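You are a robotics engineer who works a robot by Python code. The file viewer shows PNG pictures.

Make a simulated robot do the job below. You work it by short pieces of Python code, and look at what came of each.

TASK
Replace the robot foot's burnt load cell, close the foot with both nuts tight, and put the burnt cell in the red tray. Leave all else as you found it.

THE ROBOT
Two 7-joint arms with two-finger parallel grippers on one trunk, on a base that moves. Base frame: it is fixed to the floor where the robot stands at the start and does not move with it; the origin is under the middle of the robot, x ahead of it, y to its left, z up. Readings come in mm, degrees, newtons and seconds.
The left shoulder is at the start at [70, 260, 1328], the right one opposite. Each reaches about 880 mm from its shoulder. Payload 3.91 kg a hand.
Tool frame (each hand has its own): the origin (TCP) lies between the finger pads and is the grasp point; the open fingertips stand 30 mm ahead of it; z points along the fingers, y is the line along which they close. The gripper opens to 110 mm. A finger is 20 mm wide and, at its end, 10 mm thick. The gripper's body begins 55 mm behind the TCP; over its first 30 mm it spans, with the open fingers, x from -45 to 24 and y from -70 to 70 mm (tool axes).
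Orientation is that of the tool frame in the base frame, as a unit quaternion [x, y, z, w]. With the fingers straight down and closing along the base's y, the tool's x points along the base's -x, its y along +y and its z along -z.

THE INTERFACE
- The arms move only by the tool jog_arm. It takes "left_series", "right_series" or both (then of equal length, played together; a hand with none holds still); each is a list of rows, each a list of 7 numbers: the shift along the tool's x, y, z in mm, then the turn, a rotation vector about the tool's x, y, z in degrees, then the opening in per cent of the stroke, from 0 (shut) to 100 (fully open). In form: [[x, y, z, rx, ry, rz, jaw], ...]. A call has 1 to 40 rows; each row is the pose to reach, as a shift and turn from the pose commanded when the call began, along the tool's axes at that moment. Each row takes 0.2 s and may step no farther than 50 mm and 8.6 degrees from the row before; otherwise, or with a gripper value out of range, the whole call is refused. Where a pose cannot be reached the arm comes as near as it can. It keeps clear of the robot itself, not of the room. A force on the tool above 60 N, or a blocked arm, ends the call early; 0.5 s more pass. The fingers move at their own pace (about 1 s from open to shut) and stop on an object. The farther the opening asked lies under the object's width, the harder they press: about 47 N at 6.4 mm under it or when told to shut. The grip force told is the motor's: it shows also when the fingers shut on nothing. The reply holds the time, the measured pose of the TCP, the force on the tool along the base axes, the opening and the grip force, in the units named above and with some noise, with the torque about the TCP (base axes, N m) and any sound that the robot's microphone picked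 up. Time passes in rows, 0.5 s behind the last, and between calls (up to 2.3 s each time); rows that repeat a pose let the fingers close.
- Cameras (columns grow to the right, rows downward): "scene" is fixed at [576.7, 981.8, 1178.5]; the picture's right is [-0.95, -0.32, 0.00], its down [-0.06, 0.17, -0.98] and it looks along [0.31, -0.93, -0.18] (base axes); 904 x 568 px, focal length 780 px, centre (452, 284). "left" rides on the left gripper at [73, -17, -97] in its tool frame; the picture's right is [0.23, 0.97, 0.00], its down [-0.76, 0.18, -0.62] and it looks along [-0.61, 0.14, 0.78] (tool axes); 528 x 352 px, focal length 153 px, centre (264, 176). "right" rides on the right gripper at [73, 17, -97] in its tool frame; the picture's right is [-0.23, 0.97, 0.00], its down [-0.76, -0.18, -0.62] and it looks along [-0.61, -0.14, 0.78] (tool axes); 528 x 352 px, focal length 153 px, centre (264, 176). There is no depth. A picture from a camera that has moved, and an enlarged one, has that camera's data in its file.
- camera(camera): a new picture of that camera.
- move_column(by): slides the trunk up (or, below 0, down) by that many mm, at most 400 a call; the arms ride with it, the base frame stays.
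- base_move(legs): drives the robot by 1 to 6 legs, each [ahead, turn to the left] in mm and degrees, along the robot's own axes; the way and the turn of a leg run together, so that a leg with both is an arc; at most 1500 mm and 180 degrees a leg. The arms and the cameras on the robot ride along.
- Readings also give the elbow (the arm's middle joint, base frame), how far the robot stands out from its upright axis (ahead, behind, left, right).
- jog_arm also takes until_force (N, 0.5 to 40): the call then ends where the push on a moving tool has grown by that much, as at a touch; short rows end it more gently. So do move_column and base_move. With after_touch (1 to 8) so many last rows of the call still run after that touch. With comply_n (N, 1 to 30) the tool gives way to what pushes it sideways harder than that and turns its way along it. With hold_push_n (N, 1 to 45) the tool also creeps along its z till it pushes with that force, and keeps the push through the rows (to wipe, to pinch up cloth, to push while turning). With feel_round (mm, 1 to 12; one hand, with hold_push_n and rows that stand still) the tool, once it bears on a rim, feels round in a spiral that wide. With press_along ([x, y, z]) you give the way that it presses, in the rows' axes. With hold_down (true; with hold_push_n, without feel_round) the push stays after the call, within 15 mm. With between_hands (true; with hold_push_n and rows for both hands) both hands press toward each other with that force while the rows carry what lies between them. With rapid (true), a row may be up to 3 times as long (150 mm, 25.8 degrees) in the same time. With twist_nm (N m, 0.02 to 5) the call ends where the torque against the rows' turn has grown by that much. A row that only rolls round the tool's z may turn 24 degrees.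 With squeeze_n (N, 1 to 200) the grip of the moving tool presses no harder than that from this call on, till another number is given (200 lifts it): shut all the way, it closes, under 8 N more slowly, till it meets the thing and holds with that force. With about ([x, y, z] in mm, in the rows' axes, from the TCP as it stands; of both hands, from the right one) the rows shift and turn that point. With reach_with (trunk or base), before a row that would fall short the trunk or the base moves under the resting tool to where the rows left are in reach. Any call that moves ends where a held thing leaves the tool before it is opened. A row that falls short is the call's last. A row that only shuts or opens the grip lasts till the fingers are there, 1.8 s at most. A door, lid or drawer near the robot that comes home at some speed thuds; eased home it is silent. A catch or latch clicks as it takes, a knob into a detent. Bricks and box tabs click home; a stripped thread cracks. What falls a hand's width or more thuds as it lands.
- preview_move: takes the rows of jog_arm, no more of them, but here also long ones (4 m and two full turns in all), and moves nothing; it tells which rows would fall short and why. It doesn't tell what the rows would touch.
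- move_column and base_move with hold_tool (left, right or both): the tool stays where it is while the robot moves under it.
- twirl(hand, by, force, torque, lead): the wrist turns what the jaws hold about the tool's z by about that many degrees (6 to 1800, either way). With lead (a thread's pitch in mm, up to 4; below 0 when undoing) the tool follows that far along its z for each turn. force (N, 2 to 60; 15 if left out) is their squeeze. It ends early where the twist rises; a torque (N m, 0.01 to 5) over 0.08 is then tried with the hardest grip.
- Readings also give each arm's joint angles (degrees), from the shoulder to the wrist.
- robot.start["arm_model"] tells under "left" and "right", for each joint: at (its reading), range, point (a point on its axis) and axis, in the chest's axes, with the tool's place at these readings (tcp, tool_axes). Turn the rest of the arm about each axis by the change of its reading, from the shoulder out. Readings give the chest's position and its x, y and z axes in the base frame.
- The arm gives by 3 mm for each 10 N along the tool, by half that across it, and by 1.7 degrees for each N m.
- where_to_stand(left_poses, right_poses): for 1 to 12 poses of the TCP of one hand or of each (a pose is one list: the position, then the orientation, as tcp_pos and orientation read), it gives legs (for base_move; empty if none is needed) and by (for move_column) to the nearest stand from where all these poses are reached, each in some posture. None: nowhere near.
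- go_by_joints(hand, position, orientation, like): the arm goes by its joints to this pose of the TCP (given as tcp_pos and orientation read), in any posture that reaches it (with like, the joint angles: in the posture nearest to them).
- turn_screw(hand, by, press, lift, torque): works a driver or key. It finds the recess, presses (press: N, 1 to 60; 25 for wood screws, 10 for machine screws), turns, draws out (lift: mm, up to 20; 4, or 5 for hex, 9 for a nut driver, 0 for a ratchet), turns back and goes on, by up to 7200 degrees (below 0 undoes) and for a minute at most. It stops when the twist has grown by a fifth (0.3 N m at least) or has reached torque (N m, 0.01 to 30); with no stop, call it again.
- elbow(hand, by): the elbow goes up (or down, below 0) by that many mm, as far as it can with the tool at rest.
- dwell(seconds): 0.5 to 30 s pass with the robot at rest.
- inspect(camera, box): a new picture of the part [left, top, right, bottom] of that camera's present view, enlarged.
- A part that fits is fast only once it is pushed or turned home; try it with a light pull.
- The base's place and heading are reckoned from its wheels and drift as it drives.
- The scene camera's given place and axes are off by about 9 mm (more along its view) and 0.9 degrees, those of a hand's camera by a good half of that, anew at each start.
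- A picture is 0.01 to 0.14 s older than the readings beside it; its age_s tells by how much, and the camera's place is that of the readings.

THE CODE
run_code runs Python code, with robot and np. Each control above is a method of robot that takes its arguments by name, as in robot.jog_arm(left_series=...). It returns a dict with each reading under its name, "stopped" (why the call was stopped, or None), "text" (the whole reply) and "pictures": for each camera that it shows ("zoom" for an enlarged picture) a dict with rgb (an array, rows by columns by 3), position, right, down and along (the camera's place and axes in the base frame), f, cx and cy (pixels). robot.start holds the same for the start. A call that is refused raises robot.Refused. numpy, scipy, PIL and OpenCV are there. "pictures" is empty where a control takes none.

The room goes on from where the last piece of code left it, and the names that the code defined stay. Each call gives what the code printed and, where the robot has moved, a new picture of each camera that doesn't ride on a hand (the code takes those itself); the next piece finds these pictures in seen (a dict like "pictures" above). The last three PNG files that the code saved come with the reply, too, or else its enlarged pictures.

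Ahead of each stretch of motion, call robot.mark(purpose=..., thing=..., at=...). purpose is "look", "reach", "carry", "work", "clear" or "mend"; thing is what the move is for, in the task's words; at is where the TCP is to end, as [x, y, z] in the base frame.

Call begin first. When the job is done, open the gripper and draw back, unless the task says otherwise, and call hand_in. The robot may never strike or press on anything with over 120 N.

Request:
begin()

```text
The code runs in /workdir/runs/start0.
time_s: 0.0
left_tcp_pos: [534.0, 222.0, 1028.6]
left_orientation: [0.0, 1.0, 0.001, 0.0]
left_force: [0.3, 0.1, 0.5]
left_ft_torque: [-0.03, 0.01, -0.05]
left_grip_width: 110.3
left_grip_force: 0.1
left_joint angles: [89.8, 29.8, -96.3, 96.0, -83.6, -0.8, 156.2]
left_elbow: [415.6, 424.0, 1321.6]
right_tcp_pos: [561.5, -291.5, 1069.9]
right_orientation: [0.0, 1.0, 0.0, 0.0]
right_force: [-0.1, -0.7, 0.7]
right_ft_torque: [0.03, 0.01, -0.01]
right_grip_width: 110.0
right_grip_force: 0.1
right_joint angles: [110.4, -23.5, 126.4, 94.4, 60.8, 16.6, -159.1]
right_elbow: [412.0, -133.9, 1434.2]
trunk travel left (down, up): [-838.0, 102.0]
robot x, y, heading: [-1.1, -3.8, 0.1]
stands out: [611.0, 284.0, 491.0, 362.0]
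chest position: [-0.1, -0.8, 1327.6]
chest axes: [[1.0, 0.0, -0.0002], [0.0, 1.0, -0.0001], [0.0002, 0.0001, 1.0]]
at 0 s; pictures: scene
```

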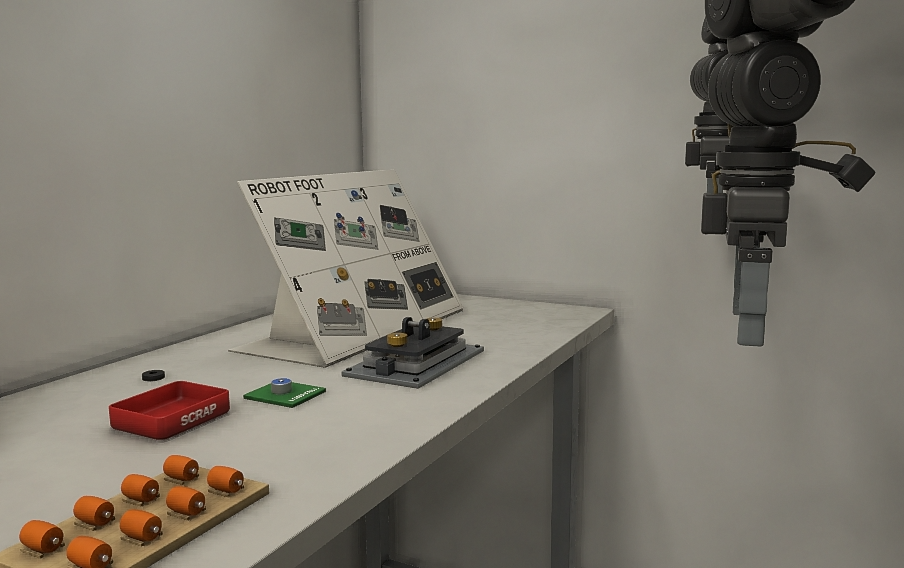

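```python
from PIL import Image
import cv2, json
print(robot.start.keys())
print(robot.start['arm_model'])
def save(p,name,scale=1):
    im=Image.fromarray(np.asarray(p['rgb']).astype(np.uint8))
    if scale!=1: im=im.resize((int(im.width*scale),int(im.height*scale)),Image.LANCZOS)
    im.save(name)
Z={}
r=robot.inspect(camera='scene',box=[230,165,470,370]); Z['card']=r['pictures']['zoom']; save(Z['card'],'card.png')
r=robot.inspect(camera='scene',box=[335,300,495,400]); Z['foot']=r['pictures']['zoom']; save(Z['foot'],'foot.png')
r=robot.inspect(camera='scene',box=[95,350,335,450]); Z['tray']=r['pictures']['zoom']; save(Z['tray'],'tray.png')
print(r['text'])
for k,v in Z.items(): print(k,{a:(b if a!='rgb' else b.shape) for a,b in v.items()})
```

```text
dict_keys(['stopped', 'text', 'time_s', 'left_tcp_pos', 'left_orientation', 'left_force', 'left_ft_torque', 'left_grip_width', 'left_grip_force', 'left_joint angles', 'left_elbow', 'right_tcp_pos', 'right_orientation', 'right_force', 'right_ft_torque', 'right_grip_width', 'right_grip_force', 'right_joint angles', 'right_elbow', 'trunk travel left (down, up)', 'robot x, y, heading', 'stands out', 'chest position', 'chest axes', 'pictures', 'arm_model'])
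{'left': {'at': [89.78, 29.8, -96.32, 95.98, -83.65, -0.84, 156.16], 'range': [[-66.0, 170.0], [-23.0, 147.0], [-147.0, 147.0], [2.0, 144.0], [-84.0, 84.0], [-115.0, 115.0], [-172.0, 172.0]], 'point': [[69.7, 187.7, 0.1], [69.7, 260.1, 0.1], [168.2, 316.5, -0.2], [413.4, 421.3, -4.5], [534.7, 222.8, -30.7], [533.6, 222.3, -108.2], [533.6, 222.4, -163.2]], 'axis': [[0.0, -1.0, -0.0001], [0.0036, -0.0001, 1.0], [-0.8678, -0.4969, 0.0031], [-0.0582, 0.0956, -0.9937], [-0.9145, -0.4043, 0.0147], [-0.4043, 0.9146, 0.0003], [0.0001, -0.0003, 1.0]], 'slides': [False, False, False, False, False, False, False], 'tcp': [533.6, 222.4, -298.2], 'tool_axes': [[-1.0, -0.0002, 0.0001], [-0.0002, 1.0, 0.0003], [-0.0001, 0.0003, -1.0]]}, 'right': {'at': [110.41, -23.49, 126.39, 94.37, 60.83, 16.56, -159.15], 'range': [[-66.0, 170.0], [-23.0, 147.0], [-147.0, 147.0], [2.0, 144.0], [-84.0, 84.0], [-115.0, 115.0], [-172.0, 172.0]], 'point': [[69.7, -187.9, 0.1], [69.7, -260.2, 0.1], [167.3, -215.0, 36.4], [410.7, -132.3, 107.4], [540.8, -299.6, 7.8], [561.4, -291.7, -66.5], [561.4, -291.7, -121.5]], 'axis': [[0.0, -1.0, -0.0001], [0.3489, 0.0001, -0.9372], [0.8595, 0.3986, 0.32], [0.0592, 0.5441, -0.8369], [0.8957, 0.3412, 0.2852], [-0.356, 0.9345, 0.0], [0.0001, 0.0001, -1.0]], 'slides': [False, False, False, False, False, False, False], 'tcp': [561.5, -291.7, -256.5], 'tool_axes': [[-1.0, -0.0001, -0.0001], [-0.0001, 1.0, 0.0001], [0.0001, 0.0001, -1.0]]}}
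3.77 times; it has an f, cx and cy of its own
card {'position': array([ 576.7,  981.8, 1178.5]), 'right': array([-0.9486, -0.3164,  0.    ]), 'down': array([-0.057 ,  0.171 , -0.9836]), 'along': array([ 0.3112, -0.9331, -0.1803]), 'f': 2162.0, 'cx': 734.6, 'cy': 329.7, 'age_s': 0.117, 'rgb': (568, 904, 3)}
foot {'position': array([ 576.7,  981.8, 1178.5]), 'right': array([-0.9486, -0.3164,  0.    ]), 'down': array([-0.057 ,  0.171 , -0.9836]), 'along': array([ 0.3112, -0.9331, -0.1803]), 'f': 4408.6, 'cx': 661.0, 'cy': -88.9, 'age_s': 0.117, 'rgb': (568, 904, 3)}
tray {'position': array([ 576.7,  981.8, 1178.5]), 'right': array([-0.9486, -0.3164,  0.    ]), 'down': array([-0.057 ,  0.171 , -0.9836]), 'along': array([ 0.3112, -0.9331, -0.1803]), 'f': 2939.1, 'cx': 1344.7, 'cy': -152.9, 'age_s': 0.117, 'rgb': (568, 904, 3)}
at 0 s; pictures: card.png, foot.png, tray.png
```

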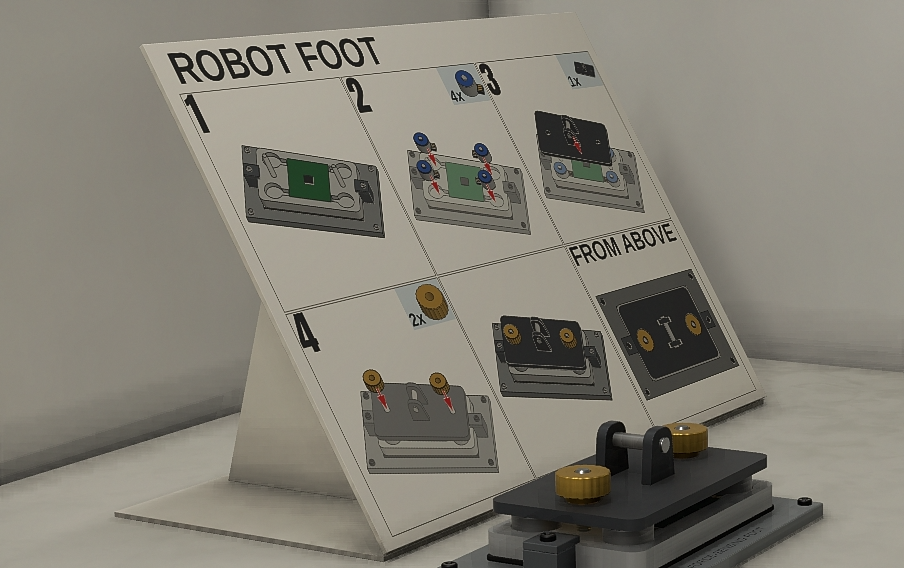

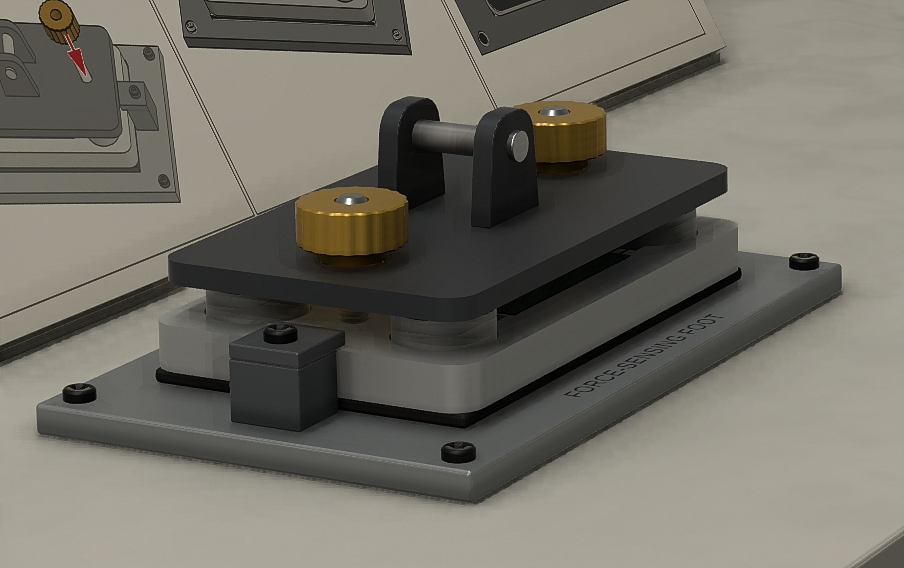

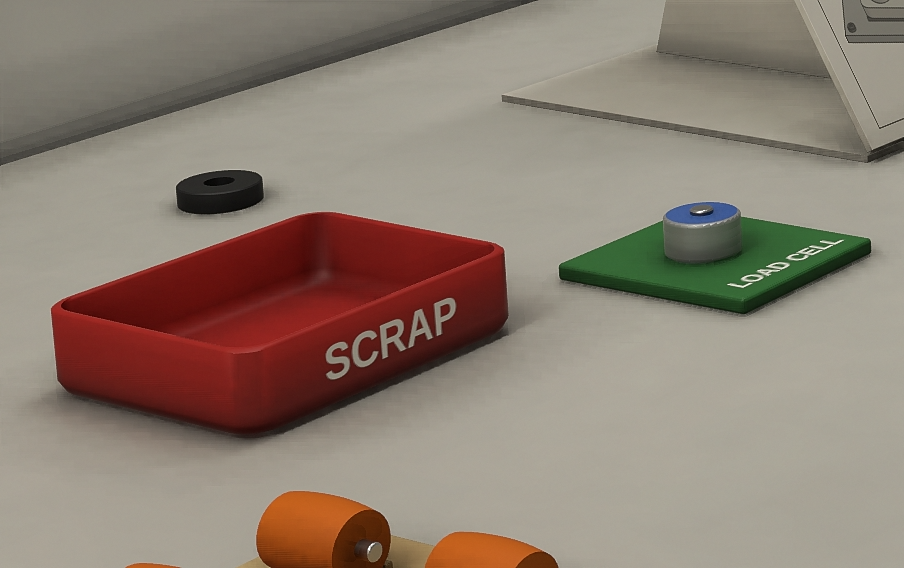

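```python
P0={}
for c in ['left','right']:
    r=robot.camera(camera=c); P0[c]=r['pictures'][c]; save(P0[c],c+'0.png',2)
    print({a:(b if a!='rgb' else b.shape) for a,b in P0[c].items()})
r=robot.inspect(camera='scene',box=[265,180,425,280]); Z['card2']=r['pictures']['zoom']; save(Z['card2'],'card2.png',1.5)
```

```text
{'position': array([ 462. ,  205. , 1126.1]), 'right': array([-0.2266,  0.974 ,  0.001 ]), 'down': array([0.7623, 0.1768, 0.6226]), 'along': array([ 0.6062,  0.1418, -0.7826]), 'f': 152.6, 'cx': 264.0, 'cy': 176.0, 'age_s': 0.101, 'rgb': (352, 528, 3)}
{'position': array([ 489. , -275.2, 1168.9]), 'right': array([ 0.2265,  0.974 , -0.001 ]), 'down': array([ 0.7618, -0.1766,  0.6233]), 'along': array([ 0.6069, -0.142 , -0.782 ]), 'f': 152.6, 'cx': 264.0, 'cy': 176.0, 'age_s': 0.107, 'rgb': (352, 528, 3)}
at 0 s; pictures: left0.png, right0.png, card2.png
```

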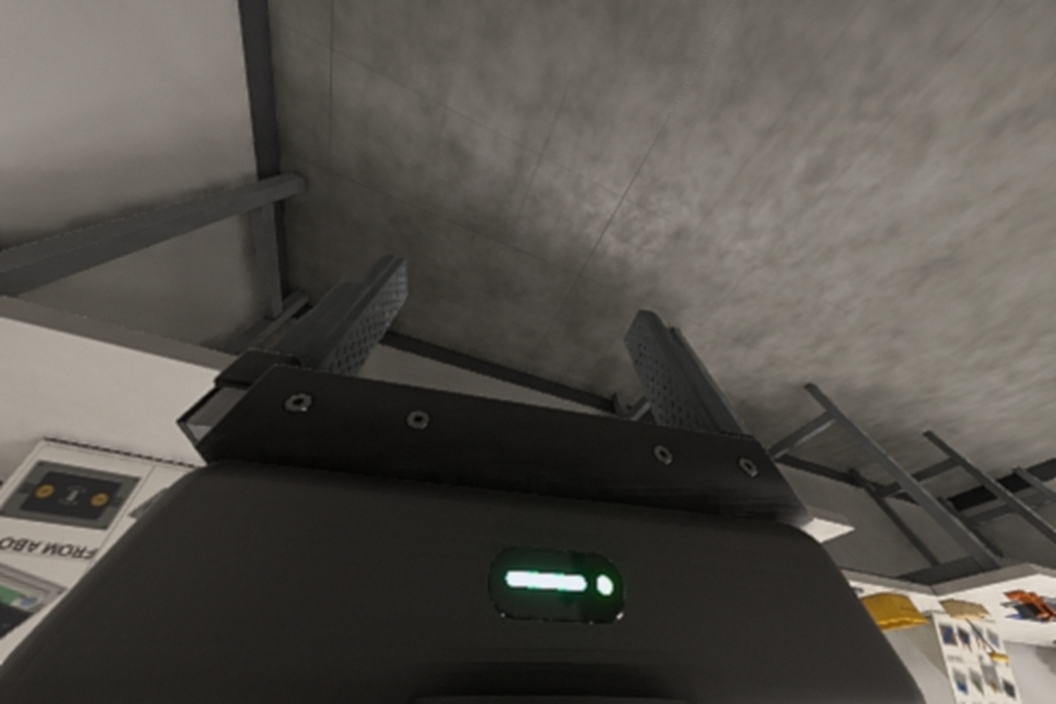

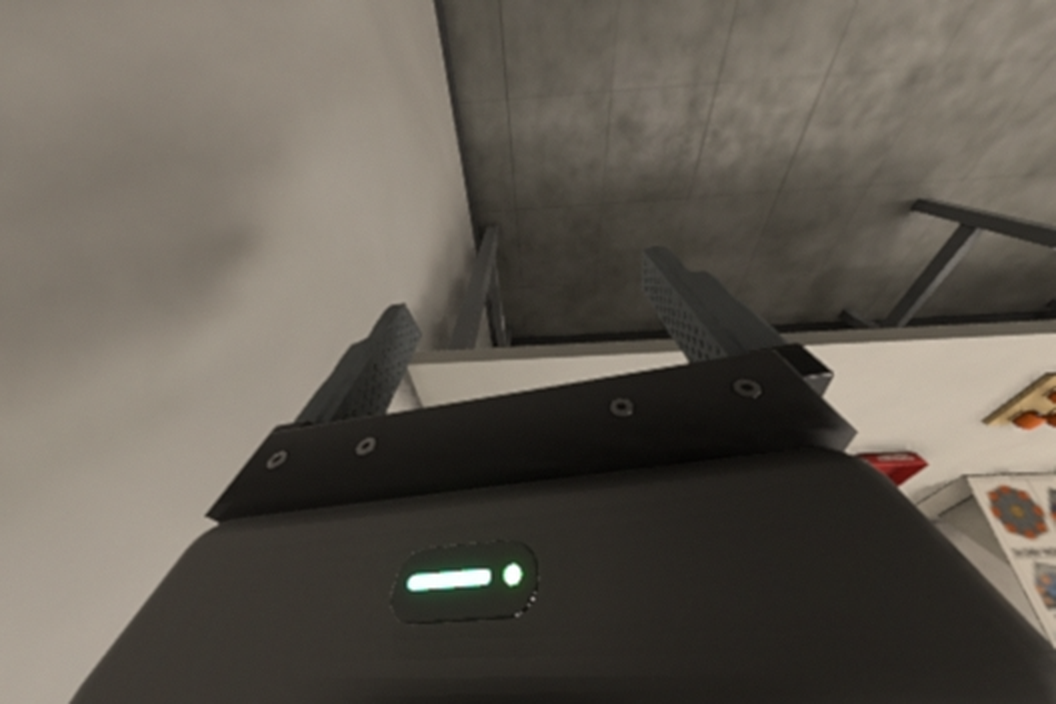

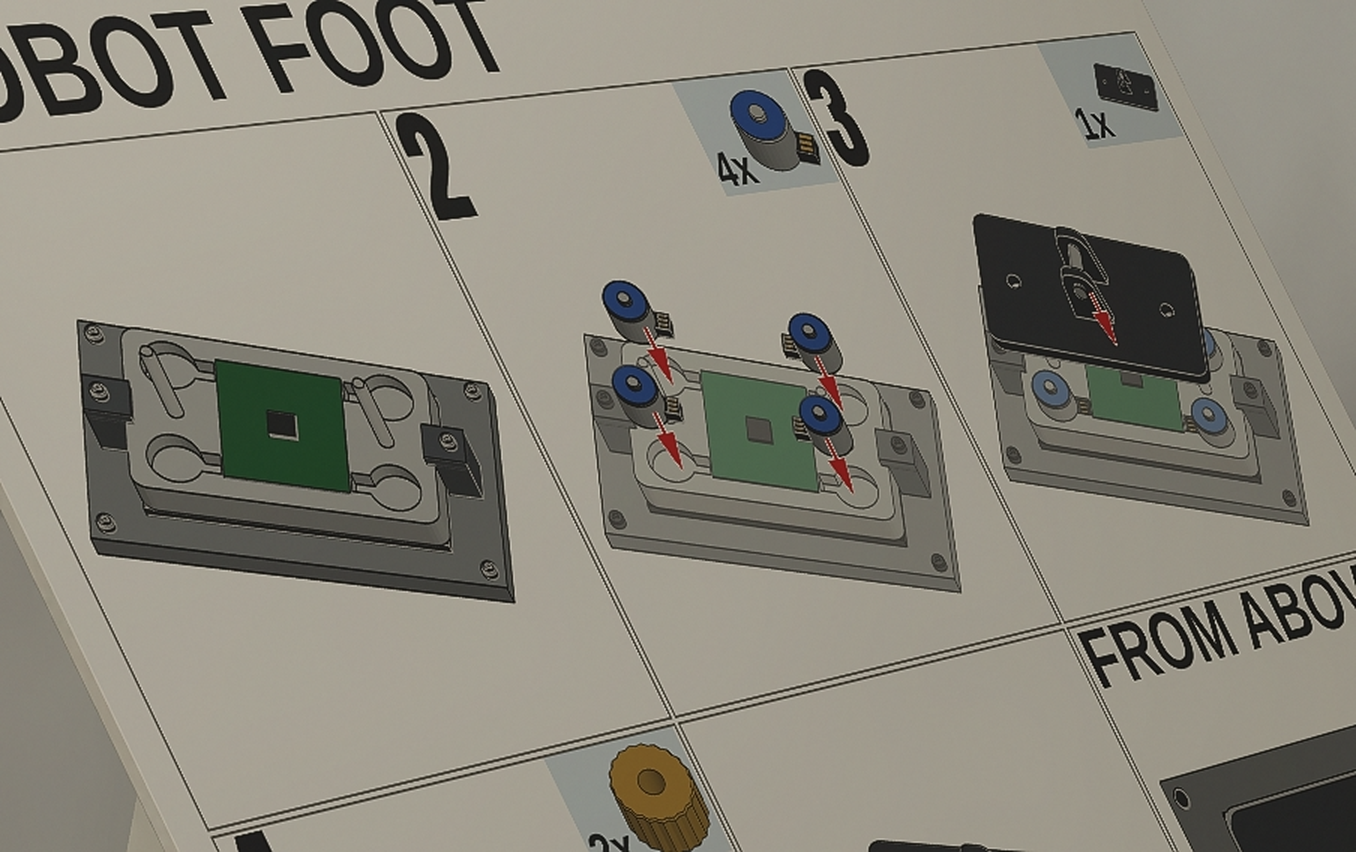

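```python
from scipy.spatial.transform import Rotation as Rot
S0=robot.start['pictures']['scene']
def ray(p,u,v):
    d=np.array(p['along'])+np.array(p['right'])*(u-p['cx'])/p['f']+np.array(p['down'])*(v-p['cy'])/p['f']
    return np.array(p['position'],float), d/np.linalg.norm(d)
def onz(p,u,v,z):
    o,d=ray(p,u,v); return o+d*(z-o[2])/d[2]
def proj(p,X):
    d=np.array(X,float)-np.array(p['position'])
    w=d@np.array(p['along'])
    return np.array([p['cx']+p['f']*(d@np.array(p['right']))/w, p['cy']+p['f']*(d@np.array(p['down']))/w])
def tri(*rays):
    A=np.zeros((3,3));b=np.zeros(3)
    for o,d in rays:
        M=np.eye(3)-np.outer(d,d);A+=M;b+=M@o
    X=np.linalg.solve(A,b)
    return X,[float(np.linalg.norm(np.cross(X-o,d))) for o,d in rays]
np.set_printoptions(precision=1,suppress=True)
print(tri(ray(S0,614,309),ray(P0['right'],204,182.5)))
r=robot.inspect(camera='left',box=[0,140,132,352]); Z['l0']=r['pictures']['zoom']; save(Z['l0'],'l0.png')
r=robot.inspect(camera='right',box=[396,150,528,300]); Z['r0']=r['pictures']['zoom']; save(Z['r0'],'r0.png')
r=robot.inspect(camera='right',box=[160,140,260,220]); Z['r1']=r['pictures']['zoom']; save(Z['r1'],'r1.png')
```

```text
(array([ 734.6, -503.4,  853.8]), [12.93010651960409, 12.930106519604221])
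at 0 s; pictures: l0.png, r0.png, r1.png
```

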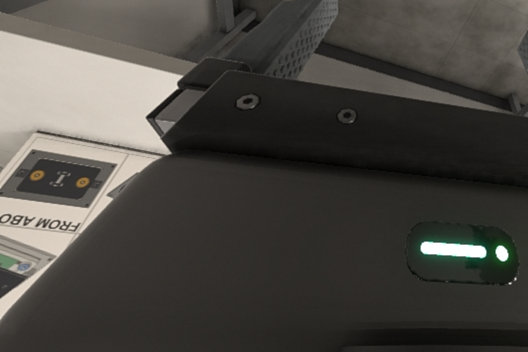

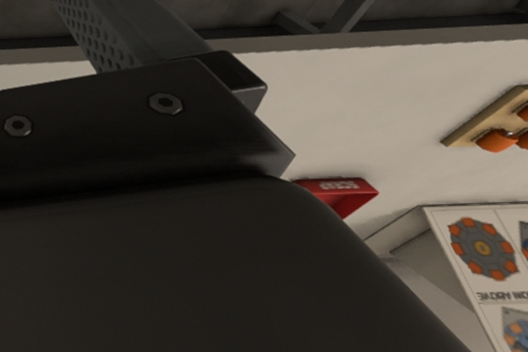

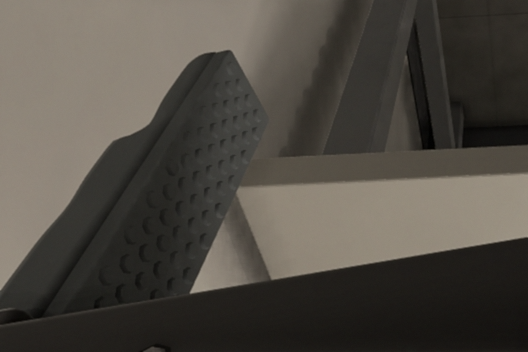

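```python
print(tri(ray(S0,614,309),ray(Z['r1'],236,187)))
print('card corner',tri(ray(Z['card'],764,398),ray(Z['l0'],37,131)))
print('card nutR',tri(ray(Z['card'],693,324),ray(Z['l0'],37,176)))
print('card nutL',tri(ray(Z['card'],645,340),ray(Z['l0'],83,182)))
print('board',tri(ray(S0,269,485),ray(Z['r0'],441,142)))
print('tray',tri(ray(Z['tray'],240,350),ray(Z['r0'],378,193)))
for z in (830,850,870):
    print(z)
    for n,(u,v) in dict(corner=(614,309),edge=(270,568),back=(0,397),b2=(462,295)).items(): print(n,onz(S0,u,v,z))
    for n,(u,v) in dict(c1=(473,501),c2=(38,432),c3=(842,288)).items(): print(n,onz(Z['foot'],u,v,z))
    print('edge r',onz(Z['r1'],236,187,z),onz(Z['r1'],527,175,z),onz(Z['r0'],0,65,z),onz(Z['r0'],527,40,z))
    print('edge l',onz(Z['l0'],0,38,z),onz(Z['l0'],180,77,z))
```

```text
(array([ 734.7, -504.6,  853.5]), [13.001674538448782, 13.001674538448558])
card corner (array([1024. , -435.3,  847.3]), [10.357853733206216, 10.357853733206223])
card nutR (array([1065.4, -399.1,  905.9]), [8.20818745924088, 8.208187459240921])
card nutL (array([1076.4, -335.2,  905.1]), [8.589749204154648, 8.589749204154394])
board (array([1005.4,  325.7,  847.5]), [21.0087537137226, 21.008753713722744])
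tray (array([1138.4,  308.2,  873. ]), [6.952079413179652, 6.952079413179672])
830
corner [ 761.7 -652.5  830. ]
edge [908.  465.8 830. ]
back [1497.2  198.9  830. ]
b2 [1112.  -695.9  830. ]
c1 [961.1 -20.1 830. ]
c2 [1092.1  -38.6  830. ]
c3 [ 929.1 -246.   830. ]
edge r [ 735.8 -515.2  830. ] [ 769.4 -323.6  830. ] [ 783.3 -229.4  830. ] [882.9 365.3 830. ]
edge l [ 791.6 -345.6  830. ] [ 817.  -130.1  830. ]
850
corner [ 751.1 -558.7  850. ]
edge [889.  495.4 850. ]
back [1444.3  243.8  850. ]
b2 [1081.3 -599.6  850. ]
c1 [939.   37.4 850. ]
c2 [1062.5   20.   850. ]
c3 [ 908.9 -175.5  850. ]
edge r [ 721.2 -501.1  850. ] [ 752.9 -320.8  850. ] [ 765.9 -232.1  850. ] [859.6 327.5 850. ]
edge l [ 769.3 -308.4  850. ] [ 793.1 -107.5  850. ]
870
corner [ 740.5 -464.9  870. ]
edge [870. 525. 870.]
back [1391.5  288.7  870. ]
b2 [1050.6 -503.4  870. ]
c1 [917.   94.9 870. ]
c2 [1032.9   78.5  870. ]
c3 [ 888.7 -105.1  870. ]
edge r [ 706.6 -486.9  870. ] [ 736.3 -317.9  870. ] [ 748.6 -234.8  870. ] [836.4 289.7 870. ]
edge l [ 747.  -271.2  870. ] [769.1 -84.8 870. ]
at 0 s; pictures: none, as the robot has not moved
```

```python
print('wall/floor',onz(P0['right'],217,0,0),onz(P0['right'],228,60,0),onz(P0['right'],237,110,0))
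print('cell',onz(Z['tray'],702,252,855))
print('pad',[onz(Z['tray'],*q,855) for q in [(560,265),(745,300),(870,239)]])
print('tray',[onz(Z['tray'],*q,850) for q in [(58,392),(245,440),(510,328)]])
print('ring',onz(Z['tray'],220,200,850))
print('card',onz(Z['card'],386,558,850),onz(Z['card'],764,404,850),onz(Z['card'],114,516,850))
c1,c2,c3=[onz(Z['foot'],u,v,850) for u,v in [(473,501),(38,432),(842,288)]]
C=(c2+c3)/2; e=(c1-c3)/np.linalg.norm(c1-c3); print(C,e*1000)
# points in the foot's vertical mid plane
n=np.array([e[1],-e[0],0])
def onplane(p,u,v,P,n):
    o,d=ray(p,u,v); return o+d*((P-o)@n)/(d@n)
for k,q in dict(nutL=(351,200),nutR=(554,112),pin=(455,138)).items(): print(k,onplane(Z['foot'],*q,C,n))
q=[0,1,0,0]
def qdown(yaw):
    return (Rot.from_euler('z',yaw,degrees=True)*Rot.from_quat([0,1,0,0])).as_quat().tolist()
q=qdown(-9)
L=[[993,-22,935]+q,[1005,-147,910]+q,[955,-140,910]+q,[1080,170,890]+q,[1150,300,900]+q,[993,-22,1000]+q]
R=[[977,-135,935]+q,[985,-78,945]+q,[900,-280,1000]+q]
print(robot.where_to_stand(left_poses=L,right_poses=R)['text'])
print(robot.preview_move(left_series=[[0,-200,0,0,0,0,100]])['text'])
print(robot.preview_move(right_series=[[0,200,100,0,0,0,100]]))
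```

```text
wall/floor [ 223.  -460.8    0. ] [ 465.1 -496.3    0. ] [ 752.9 -539.7   -0. ]
cell [1099.9  121.   855. ]
pad [array([1138.9,  148.9,  855. ]), array([1060.2,  160.8,  855. ]), array([1051.2,   89.4,  855. ])]
tray [array([1225.2,  290.8,  850. ]), array([1144.5,  305. ,  850. ]), array([1126.6,  197. ,  850. ])]
ring [1311.4  110.5  850. ]
card [1106.3  -17.   850. ] [1031.4 -447.4  850. ] [1293.8  -43.8  850. ]
[985.7 -77.8 850. ] [140.  990.2   0. ]
nutL [993.8 -21.  905.7]
nutR [ 978.4 -129.7  905.8]
pin [986.2 -74.5 910.3]
legs: [[525.0, 0.0], [0.0, -15.0]]
by: -300.0
every row is in reach
{'stopped': None, 'text': "right hand would fall short: row 1 (row 1: the arm would meet the robot's body; short by 166.0 mm and 0.0 degrees; another posture of the arm reaches the last pose; with reach_with the robot looks for a place from which the rows are in reach)", 'right hand would fall short': "row 1 (row 1: the arm would meet the robot's body; short by 166.0 mm and 0.0 degrees; another posture of the arm reaches the last pose; with reach_with the robot looks for a place from which the rows are in reach)", 'pictures': {}}
at 0 s; pictures: scene
```

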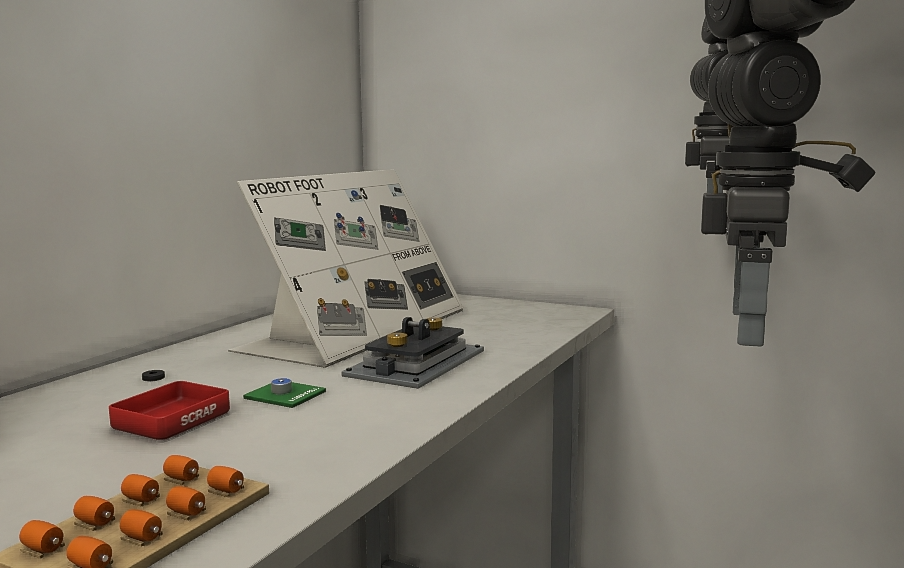

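```python
from scipy.optimize import least_squares
AM=robot.start['arm_model']
def fk(hand,qj,pts=False):
    m=AM[hand]; R=np.eye(3); t=np.zeros(3); P=[];AX=[]
    for i in range(7):
        a=np.array(m['axis'][i]); a=a/np.linalg.norm(a); p=np.array(m['point'][i])
        P.append(R@p+t); AX.append(R@a)
        th=np.radians(qj[i]-m['at'][i]); K=np.array([[0,-a[2],a[1]],[a[2],0,-a[0]],[-a[1],a[0],0]])
        Ri=np.eye(3)+np.sin(th)*K+(1-np.cos(th))*K@K
        t=R@(p-Ri@p)+t; R=R@Ri
    T=R@np.array(m['tcp'])+t; Rt=R@np.array(m['tool_axes']).T
    return (T,Rt,P,AX) if pts else (T,Rt)
def ik(hand,T,Rt,q0,w=0.0,it=100):
    m=AM[hand]; lo,hi=np.array(m['range']).T; qj=np.clip(np.array(q0,float),lo,hi)
    for k in range(it):
        t,R,P,AX=fk(hand,qj,True)
        e=np.r_[(T-t)/300,Rot.from_matrix(Rt@R.T).as_rotvec()]
        if np.linalg.norm(e)<1e-3: return qj,True
        J=np.array([np.r_[np.cross(a,t-p)/300,a] for p,a in zip(P,AX)]).T
        free=np.ones(7,bool)
        for _ in range(3):
            Jf=J*free
            dq=Jf.T@np.linalg.solve(Jf@Jf.T+1e-3*np.eye(6),e)
            bad=((qj<=lo+1e-6)&(dq<0))|((qj>=hi-1e-6)&(dq>0))
            if not (bad&free).any(): break
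            free&=~bad
        dq=np.degrees(dq); s=min(1,15/max(1e-9,abs(dq).max()))
        qj=np.clip(qj+dq*s,lo,hi)
    return qj,False
def Rz(a): return Rot.from_euler('z',a,degrees=True).as_matrix()
RD=np.diag([-1.,1,-1])
def tochest(stand,X,R):
    bx,by,h,cz=stand
    return Rz(-h)@(np.array(X,float)-[bx,by,cz]),Rz(-h)@R
rng=np.random.default_rng(0)
def sols(hand,stand,X,yaw,n=25):
    T,R=tochest(stand,X,Rz(yaw)@RD); lo,hi=np.array(AM[hand]['range']).T; out=[]
    for i in range(n):
        qj,ok=ik(hand,T,R,lo+(hi-lo)*rng.random(7),it=60)
        if ok:
            el=Rz(stand[2])@fk(hand,qj,True)[2][3]+[stand[0],stand[1],stand[3]]
            out.append((np.minimum(qj-lo,hi-qj)[:6].min(),qj,el))
    out.sort(key=lambda a:-a[0]); return out
import time; t0=time.time()
for stand in [(520,0,-9,1328),(520,0,-9,1420),(520,-20,-15,1328)]:
    print(stand)
    for hand,X in [('left',[993,-22,935]),('left',[977,-135,935]),('left',[1005,-147,910]),('left',[1100,121,890]),('left',[1170,245,900]),('right',[977,-135,935]),('right',[985,-78,945]),('right',[900,-280,1000])]:
        s=sols(hand,stand,X,-9,16)
        print(' ',hand,X,len(s),*(s[0] if s else []))
print(time.time()-t0)
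```

```text
(520, 0, -9, 1328)
  left [993, -22, 935] 3 11.180952767119123 [  99.6   -3.4 -135.8   97.2  -43.     4.4 -171.6] [ 992.9  143.9 1369.2]
  left [977, -135, 935] 3 4.618444337867004 [ 78.3 -10.3 -99.5  71.4 -79.4  -8.6 171.9] [ 967.9   93.2 1248.6]
  left [1005, -147, 910] 2 8.854306792269607 [  78.1  -14.1 -105.5   58.9  -73.3   -3.5  164.1] [ 956.3   71.2 1245.7]
  left [1100, 121, 890] 7 21.221418760824605 [  81.9   21.8 -113.3   79.2  -62.8   -2.6  148.3] [ 999.6  302.7 1264.9]
  left [1170, 245, 900] 9 24.408738843378053 [  84.1   29.3 -118.2   64.   -59.6    8.3  128.3] [ 990.7  352.  1278.5]
  right [977, -135, 935] 4 0.0 [ 75.5   9.1 -94.   91.4 -84.  -14.5 172. ] [ 904.9 -354.4 1231.3]
  right [985, -78, 945] 3 16.00617128425115 [  97.    -7.  -128.3   91.2  -50.8    6.2 -172. ] [ 926.7 -256.8 1354.6]
  right [900, -280, 1000] 0
(520, 0, -9, 1420)
  left [993, -22, 935] 2 23.032183727643627 [  76.4    3.  -116.8   81.8  -61.    -9.6  169.6] [ 989.2  180.9 1317.6]
  left [977, -135, 935] 7 10.408125282099284 [  67.7  -12.6 -102.1   57.1  -72.2  -14.5  159.8] [ 940.9   83.1 1276.4]
  left [1005, -147, 910] 11 5.831748037739953 [ 57.1 -17.2 -74.5  32.4 -72.9 -36.7 129.4] [ 904.4   60.4 1235.3]
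  left [1100, 121, 890] 6 26.933672558784103 [  70.5   17.5 -112.    63.5  -57.1   -4.9  138.2] [ 983.2  277.5 1285.6]
  left [1170, 245, 900] 6 25.327113148713188 [ 40.2  13.9   1.1  42.7 -58.7 -78.5  48.2] [ 901.6  295.6 1160. ]
  right [977, -135, 935] 5 15.861744902464878 [  71.5    6.4 -107.2   80.9  -68.1  -15.1  164.4] [ 898.7 -336.2 1291.4]
  right [985, -78, 945] 5 7.949978863259005 [  22.9   -8.7  -44.5   81.4   36.4 -107.1    9.1] [ 723.2 -216.1 1087.2]
  right [900, -280, 1000] 1 24.435936846554377 [  87.1   28.6 -122.3  114.1  -59.6  -15.5  172. ] [ 862.6 -478.  1386.2]
(520, -20, -15, 1328)
  left [993, -22, 935] 2 17.558562506878985 [  96.2   10.  -129.4  105.4  -51.4   -3.6 -172. ] [1029.4  156.4 1349. ]
  left [977, -135, 935] 3 14.659831138530677 [  97.7   -8.3 -132.3   91.2  -46.4    6.8 -164.7] [ 992.5   42.4 1357.1]
  left [1005, -147, 910] 9 13.950048340398544 [  92.7   -9.  -132.2   80.5  -48.1    9.  -172. ] [ 991.3   37.8 1324.7]
  left [1100, 121, 890] 6 1.7972188304341152 [  92.   -21.2  135.    90.8   45.7    1.3 -153.3] [ 973.5    7.3 1318.7]
  left [1170, 245, 900] 3 5.616987650605722 [  73.3   -8.4   92.8   66.    78.4  -12.9 -140.7] [ 998.5   95.8 1218. ]
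  right [977, -135, 935] 4 3.8222020497899223 [ 78.1  -1.6 -98.7  82.4 -80.2 -10.7 167.9] [ 886.4 -345.2 1245.8]
  right [985, -78, 945] 4 9.442724029669435 [  83.1  -11.1 -105.6   76.1  -74.6   -3.2  171.6] [ 896.  -284.6 1275.8]
  right [900, -280, 1000] 0
19.38148784637451
at 0 s; pictures: none, as the robot has not moved
```

```python
bl=onz(Z['card'],386,558,850); br=onz(Z['card'],764,404,850); ec=(bl-br)/np.linalg.norm(bl-br)
print(onplane(Z['card'],141,45,bl,ec), onplane(Z['card'],571,13,br,ec),bl,br)
for stand in [(522.6,-43.4,-9.5,1328),(522.6,-43.4,-9.5,1400)]:
    print(stand)
    qj=np.array(AM['left']['at'])
    cur=np.array([1086,87,1028.]); cy=-9.5
    for X,yaw in [([993,-22,1000],-99),([993,-22,935],-99),([977,-135,935],-99),([1005,-147,910],-189),([955,-140,910],-189),([900,0,890],-99),([1170,245,900],-99),([1100,121,890],-189)]:
        ok=True
        for s in np.linspace(0,1,12)[1:]:
            T,R=tochest(stand,cur+(np.array(X)-cur)*s,Rz(cy+(yaw-cy)*s)@RD)
            qj,o=ik('left',T,R,qj); ok&=o
        cur=np.array(X,float);cy=yaw
        print(X,yaw,ok,qj,Rz(stand[2])@fk('left',qj,True)[2][3]+[stand[0],stand[1],stand[3]])
```

```text
[1260.5  -43.9 1118.6] [1186.7 -474.5 1122. ] [1106.3  -17.   850. ] [1031.4 -447.4  850. ]
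(522.6, -43.4, -9.5, 1328)
[993, -22, 1000] -99 True [  89.2   14.7 -102.2  106.3  -78.3   -4.2   91.8] [1013.7  205.4 1316.6]
[993, -22, 935] -99 True [  82.6   13.7 -106.1  100.2  -73.6  -10.2   86.6] [1009.6  200.  1271.1]
[977, -135, 935] -99 True [  81.8   -3.4 -105.1   84.4  -74.6   -6.7   88.5] [ 991.5   88.8 1266.7]
[1005, -147, 910] -189 True [  88.    -9.5 -123.    76.6  -57.6    5.2   -1.3] [ 982.7   53.8 1298.2]
[955, -140, 910] -189 True [  87.7   -8.6 -121.2   87.8  -59.1   -1.1    7.2] [ 984.6   58.7 1297.3]
[900, 0, 890] -99 True [  78.5   12.2 -115.   114.6  -69.2  -21.4  101.4] [1003.5  192.8 1240.3]
[1170, 245, 900] -99 True [  85.3   34.3 -121.3   65.8  -57.1    9.6   35.9] [ 986.5  336.8 1285.5]
[1100, 121, 890] -189 True [  91.7   22.8 -135.2   86.3  -45.6    4.2  -24.9] [1008.1  267.2 1316.9]
(522.6, -43.4, -9.5, 1400)
[993, -22, 1000] -99 True [  83.1   13.2 -108.6   99.8  -71.2  -10.    86.6] [1009.9  197.2 1345.4]
[993, -22, 935] -99 True [  76.5   11.7 -112.1   91.5  -65.5  -13.8   80. ] [1000.6  189.3 1301.1]
[977, -135, 935] -99 True [  75.1   -5.2 -110.7   75.4  -67.7   -9.6   82. ] [ 977.7   79.7 1293.5]
[1005, -147, 910] -189 True [  81.5  -13.8 -133.4   67.2  -48.5    7.    -2.6] [ 965.8   32.1 1325.9]
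[955, -140, 910] -189 True [  81.8  -12.6 -131.4   78.8  -49.7   -0.7    4.6] [ 969.4   38.6 1327.9]
[900, 0, 890] -99 True [  71.4   11.2 -120.   103.7  -61.   -25.4   91.3] [ 988.9  190.  1265.1]
[1170, 245, 900] -99 True [  78.1   28.7 -127.6   55.1  -47.3   13.8   36. ] [ 988.5  304.7 1310.7]
[1100, 121, 890] -189 True [  85.7   16.1 -146.1   77.1  -32.9    6.8  -22.6] [1009.2  228.5 1346.8]
at 0 s; pictures: none, as the robot has not moved
```

```python
robot.mark(purpose='reach',thing="robot foot's nuts",at=[1086,87,1029])
r=robot.base_move(legs=[[525,-9.5]])
print(r['text'])
LOG=[]
def cam(name,c='left',box=None,scale=2):
    r=robot.camera(camera=c) if box is None else robot.inspect(camera=c,box=[int(round(b)) for b in box])
    p=r['pictures'][c if box is None else 'zoom']; Z[name]=p; save(p,name+'.png',scale); return r
r=cam('L1'); r=cam('R1','right')
print(r.keys())
```

```text
time_s: 4.7
left_tcp_pos: [1090.1, 86.1, 1028.5]
left_orientation: [0.084, 0.996, 0.0, 0.0]
left_force: [-1.3, 0.4, -0.1]
left_ft_torque: [0.02, 0.0, -0.01]
left_grip_width: 110.3
left_grip_force: 0.1
left_joint angles: [89.7, 29.8, -96.4, 95.9, -83.5, -0.9, 156.1]
left_elbow: [1005.2, 301.1, 1321.7]
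right_tcp_pos: [1032.5, -424.0, 1070.8]
right_orientation: [0.084, 0.996, 0.001, 0.0]
right_force: [0.4, -0.2, -0.1]
right_ft_torque: [-0.03, 0.04, 0.0]
right_grip_width: 110.0
right_grip_force: 0.0
right_joint angles: [117.3, -17.7, 142.1, 96.4, 44.8, 21.5, -165.3]
right_elbow: [896.9, -272.9, 1471.9]
trunk travel left (down, up): [-839.0, 101.0]
robot x, y, heading: [525.3, -41.7, -9.8]
stands out: [610.0, 284.0, 491.0, 362.0]
chest position: [526.8, -44.1, 1329.3]
chest axes: [[0.9858, -0.1677, -0.0012], [0.1677, 0.9858, 0.0001], [0.0011, -0.0003, 1.0]]
dict_keys(['stopped', 'text', 'taken', 'pictures'])
at 5 s; pictures: scene, L1.png, R1.png
```

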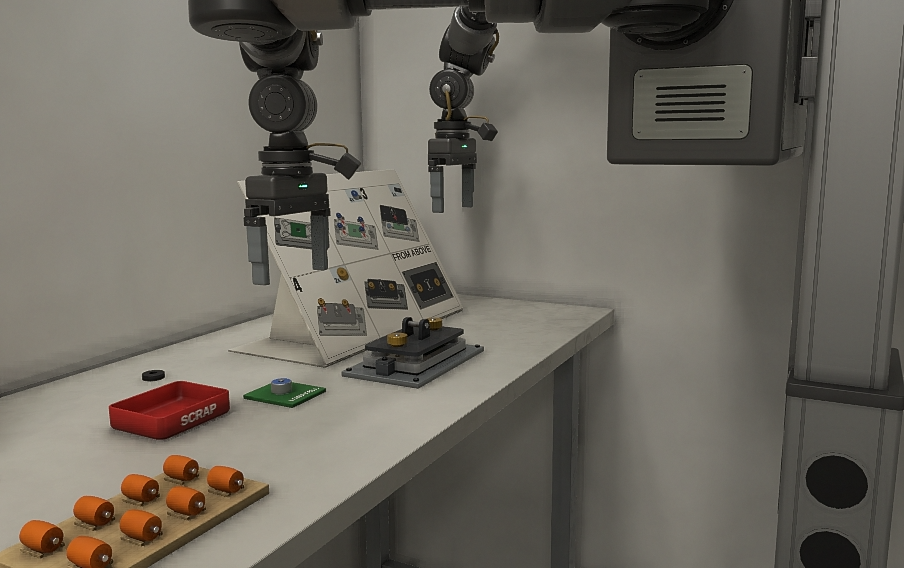

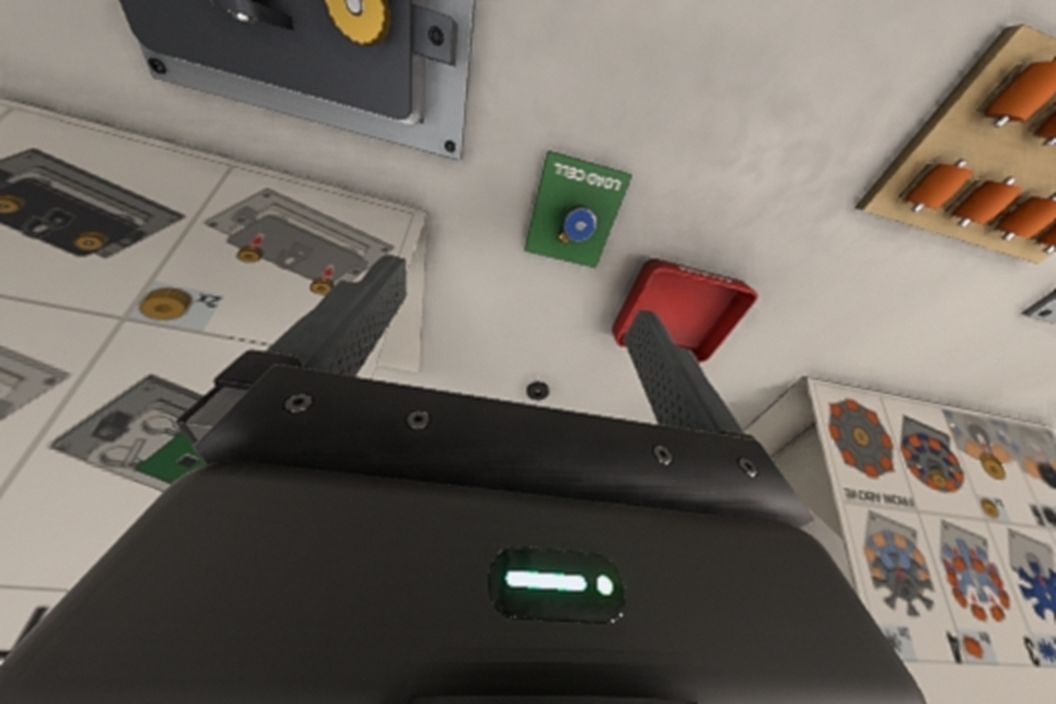

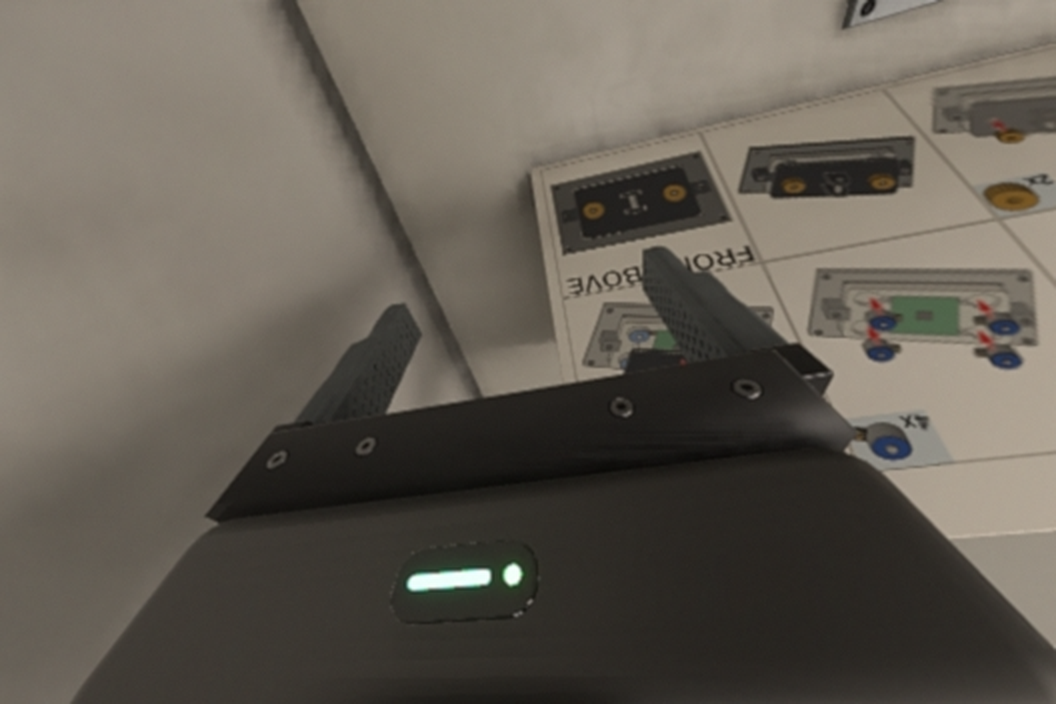

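```python
ST1=robot.start if False else None
r=cam('L1foot',box=[55,0,245,100]); print(r['text'], r['taken'])
r=cam('L1cell',box=[245,72,333,136])
r=cam('L1fing',box=[160,100,360,200])
```

```text
Traceback (most recent call last):
  File "code9", line 3, in <module>
    r=cam('L1foot',box=[55,0,245,100]); print(r['text'], r['taken'])
                                                         ~^^^^^^^^^
KeyError: 'taken'
at 5 s; pictures: L1foot.png
```

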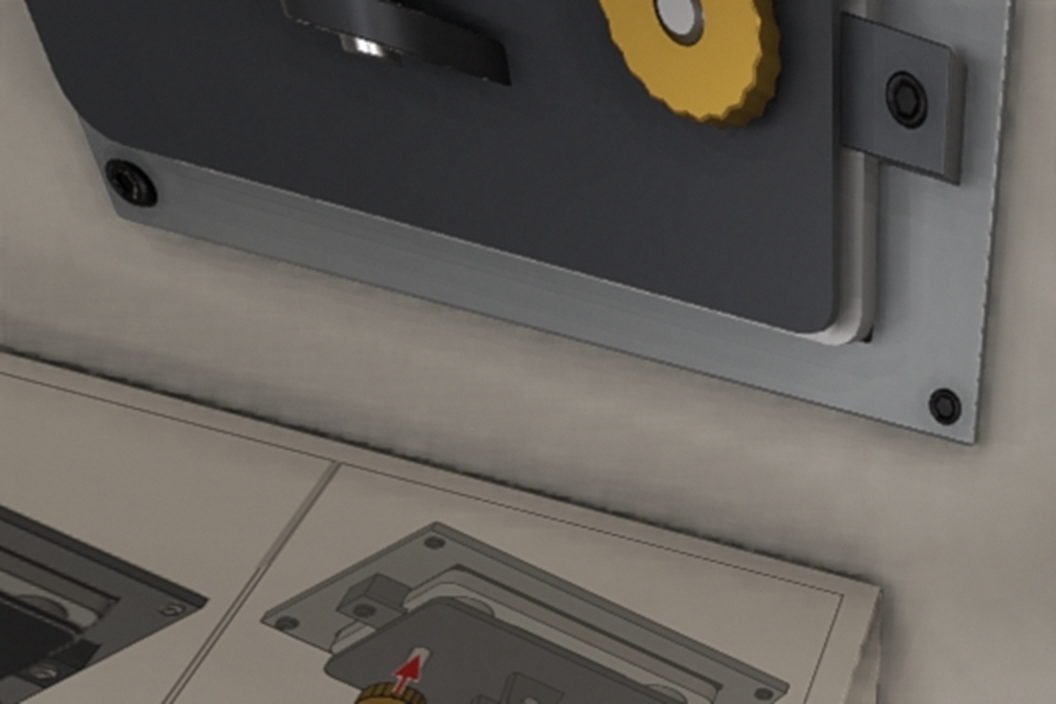

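```python
r=cam('S1lf','scene',box=[215,195,365,295],scale=1.5)
r=cam('S1rf','scene',box=[380,130,530,225],scale=1.5)
r=cam('S1cell','scene',box=[210,340,360,435],scale=1.5)
```

```text
at 5 s; pictures: S1lf.png, S1rf.png, S1cell.png
```

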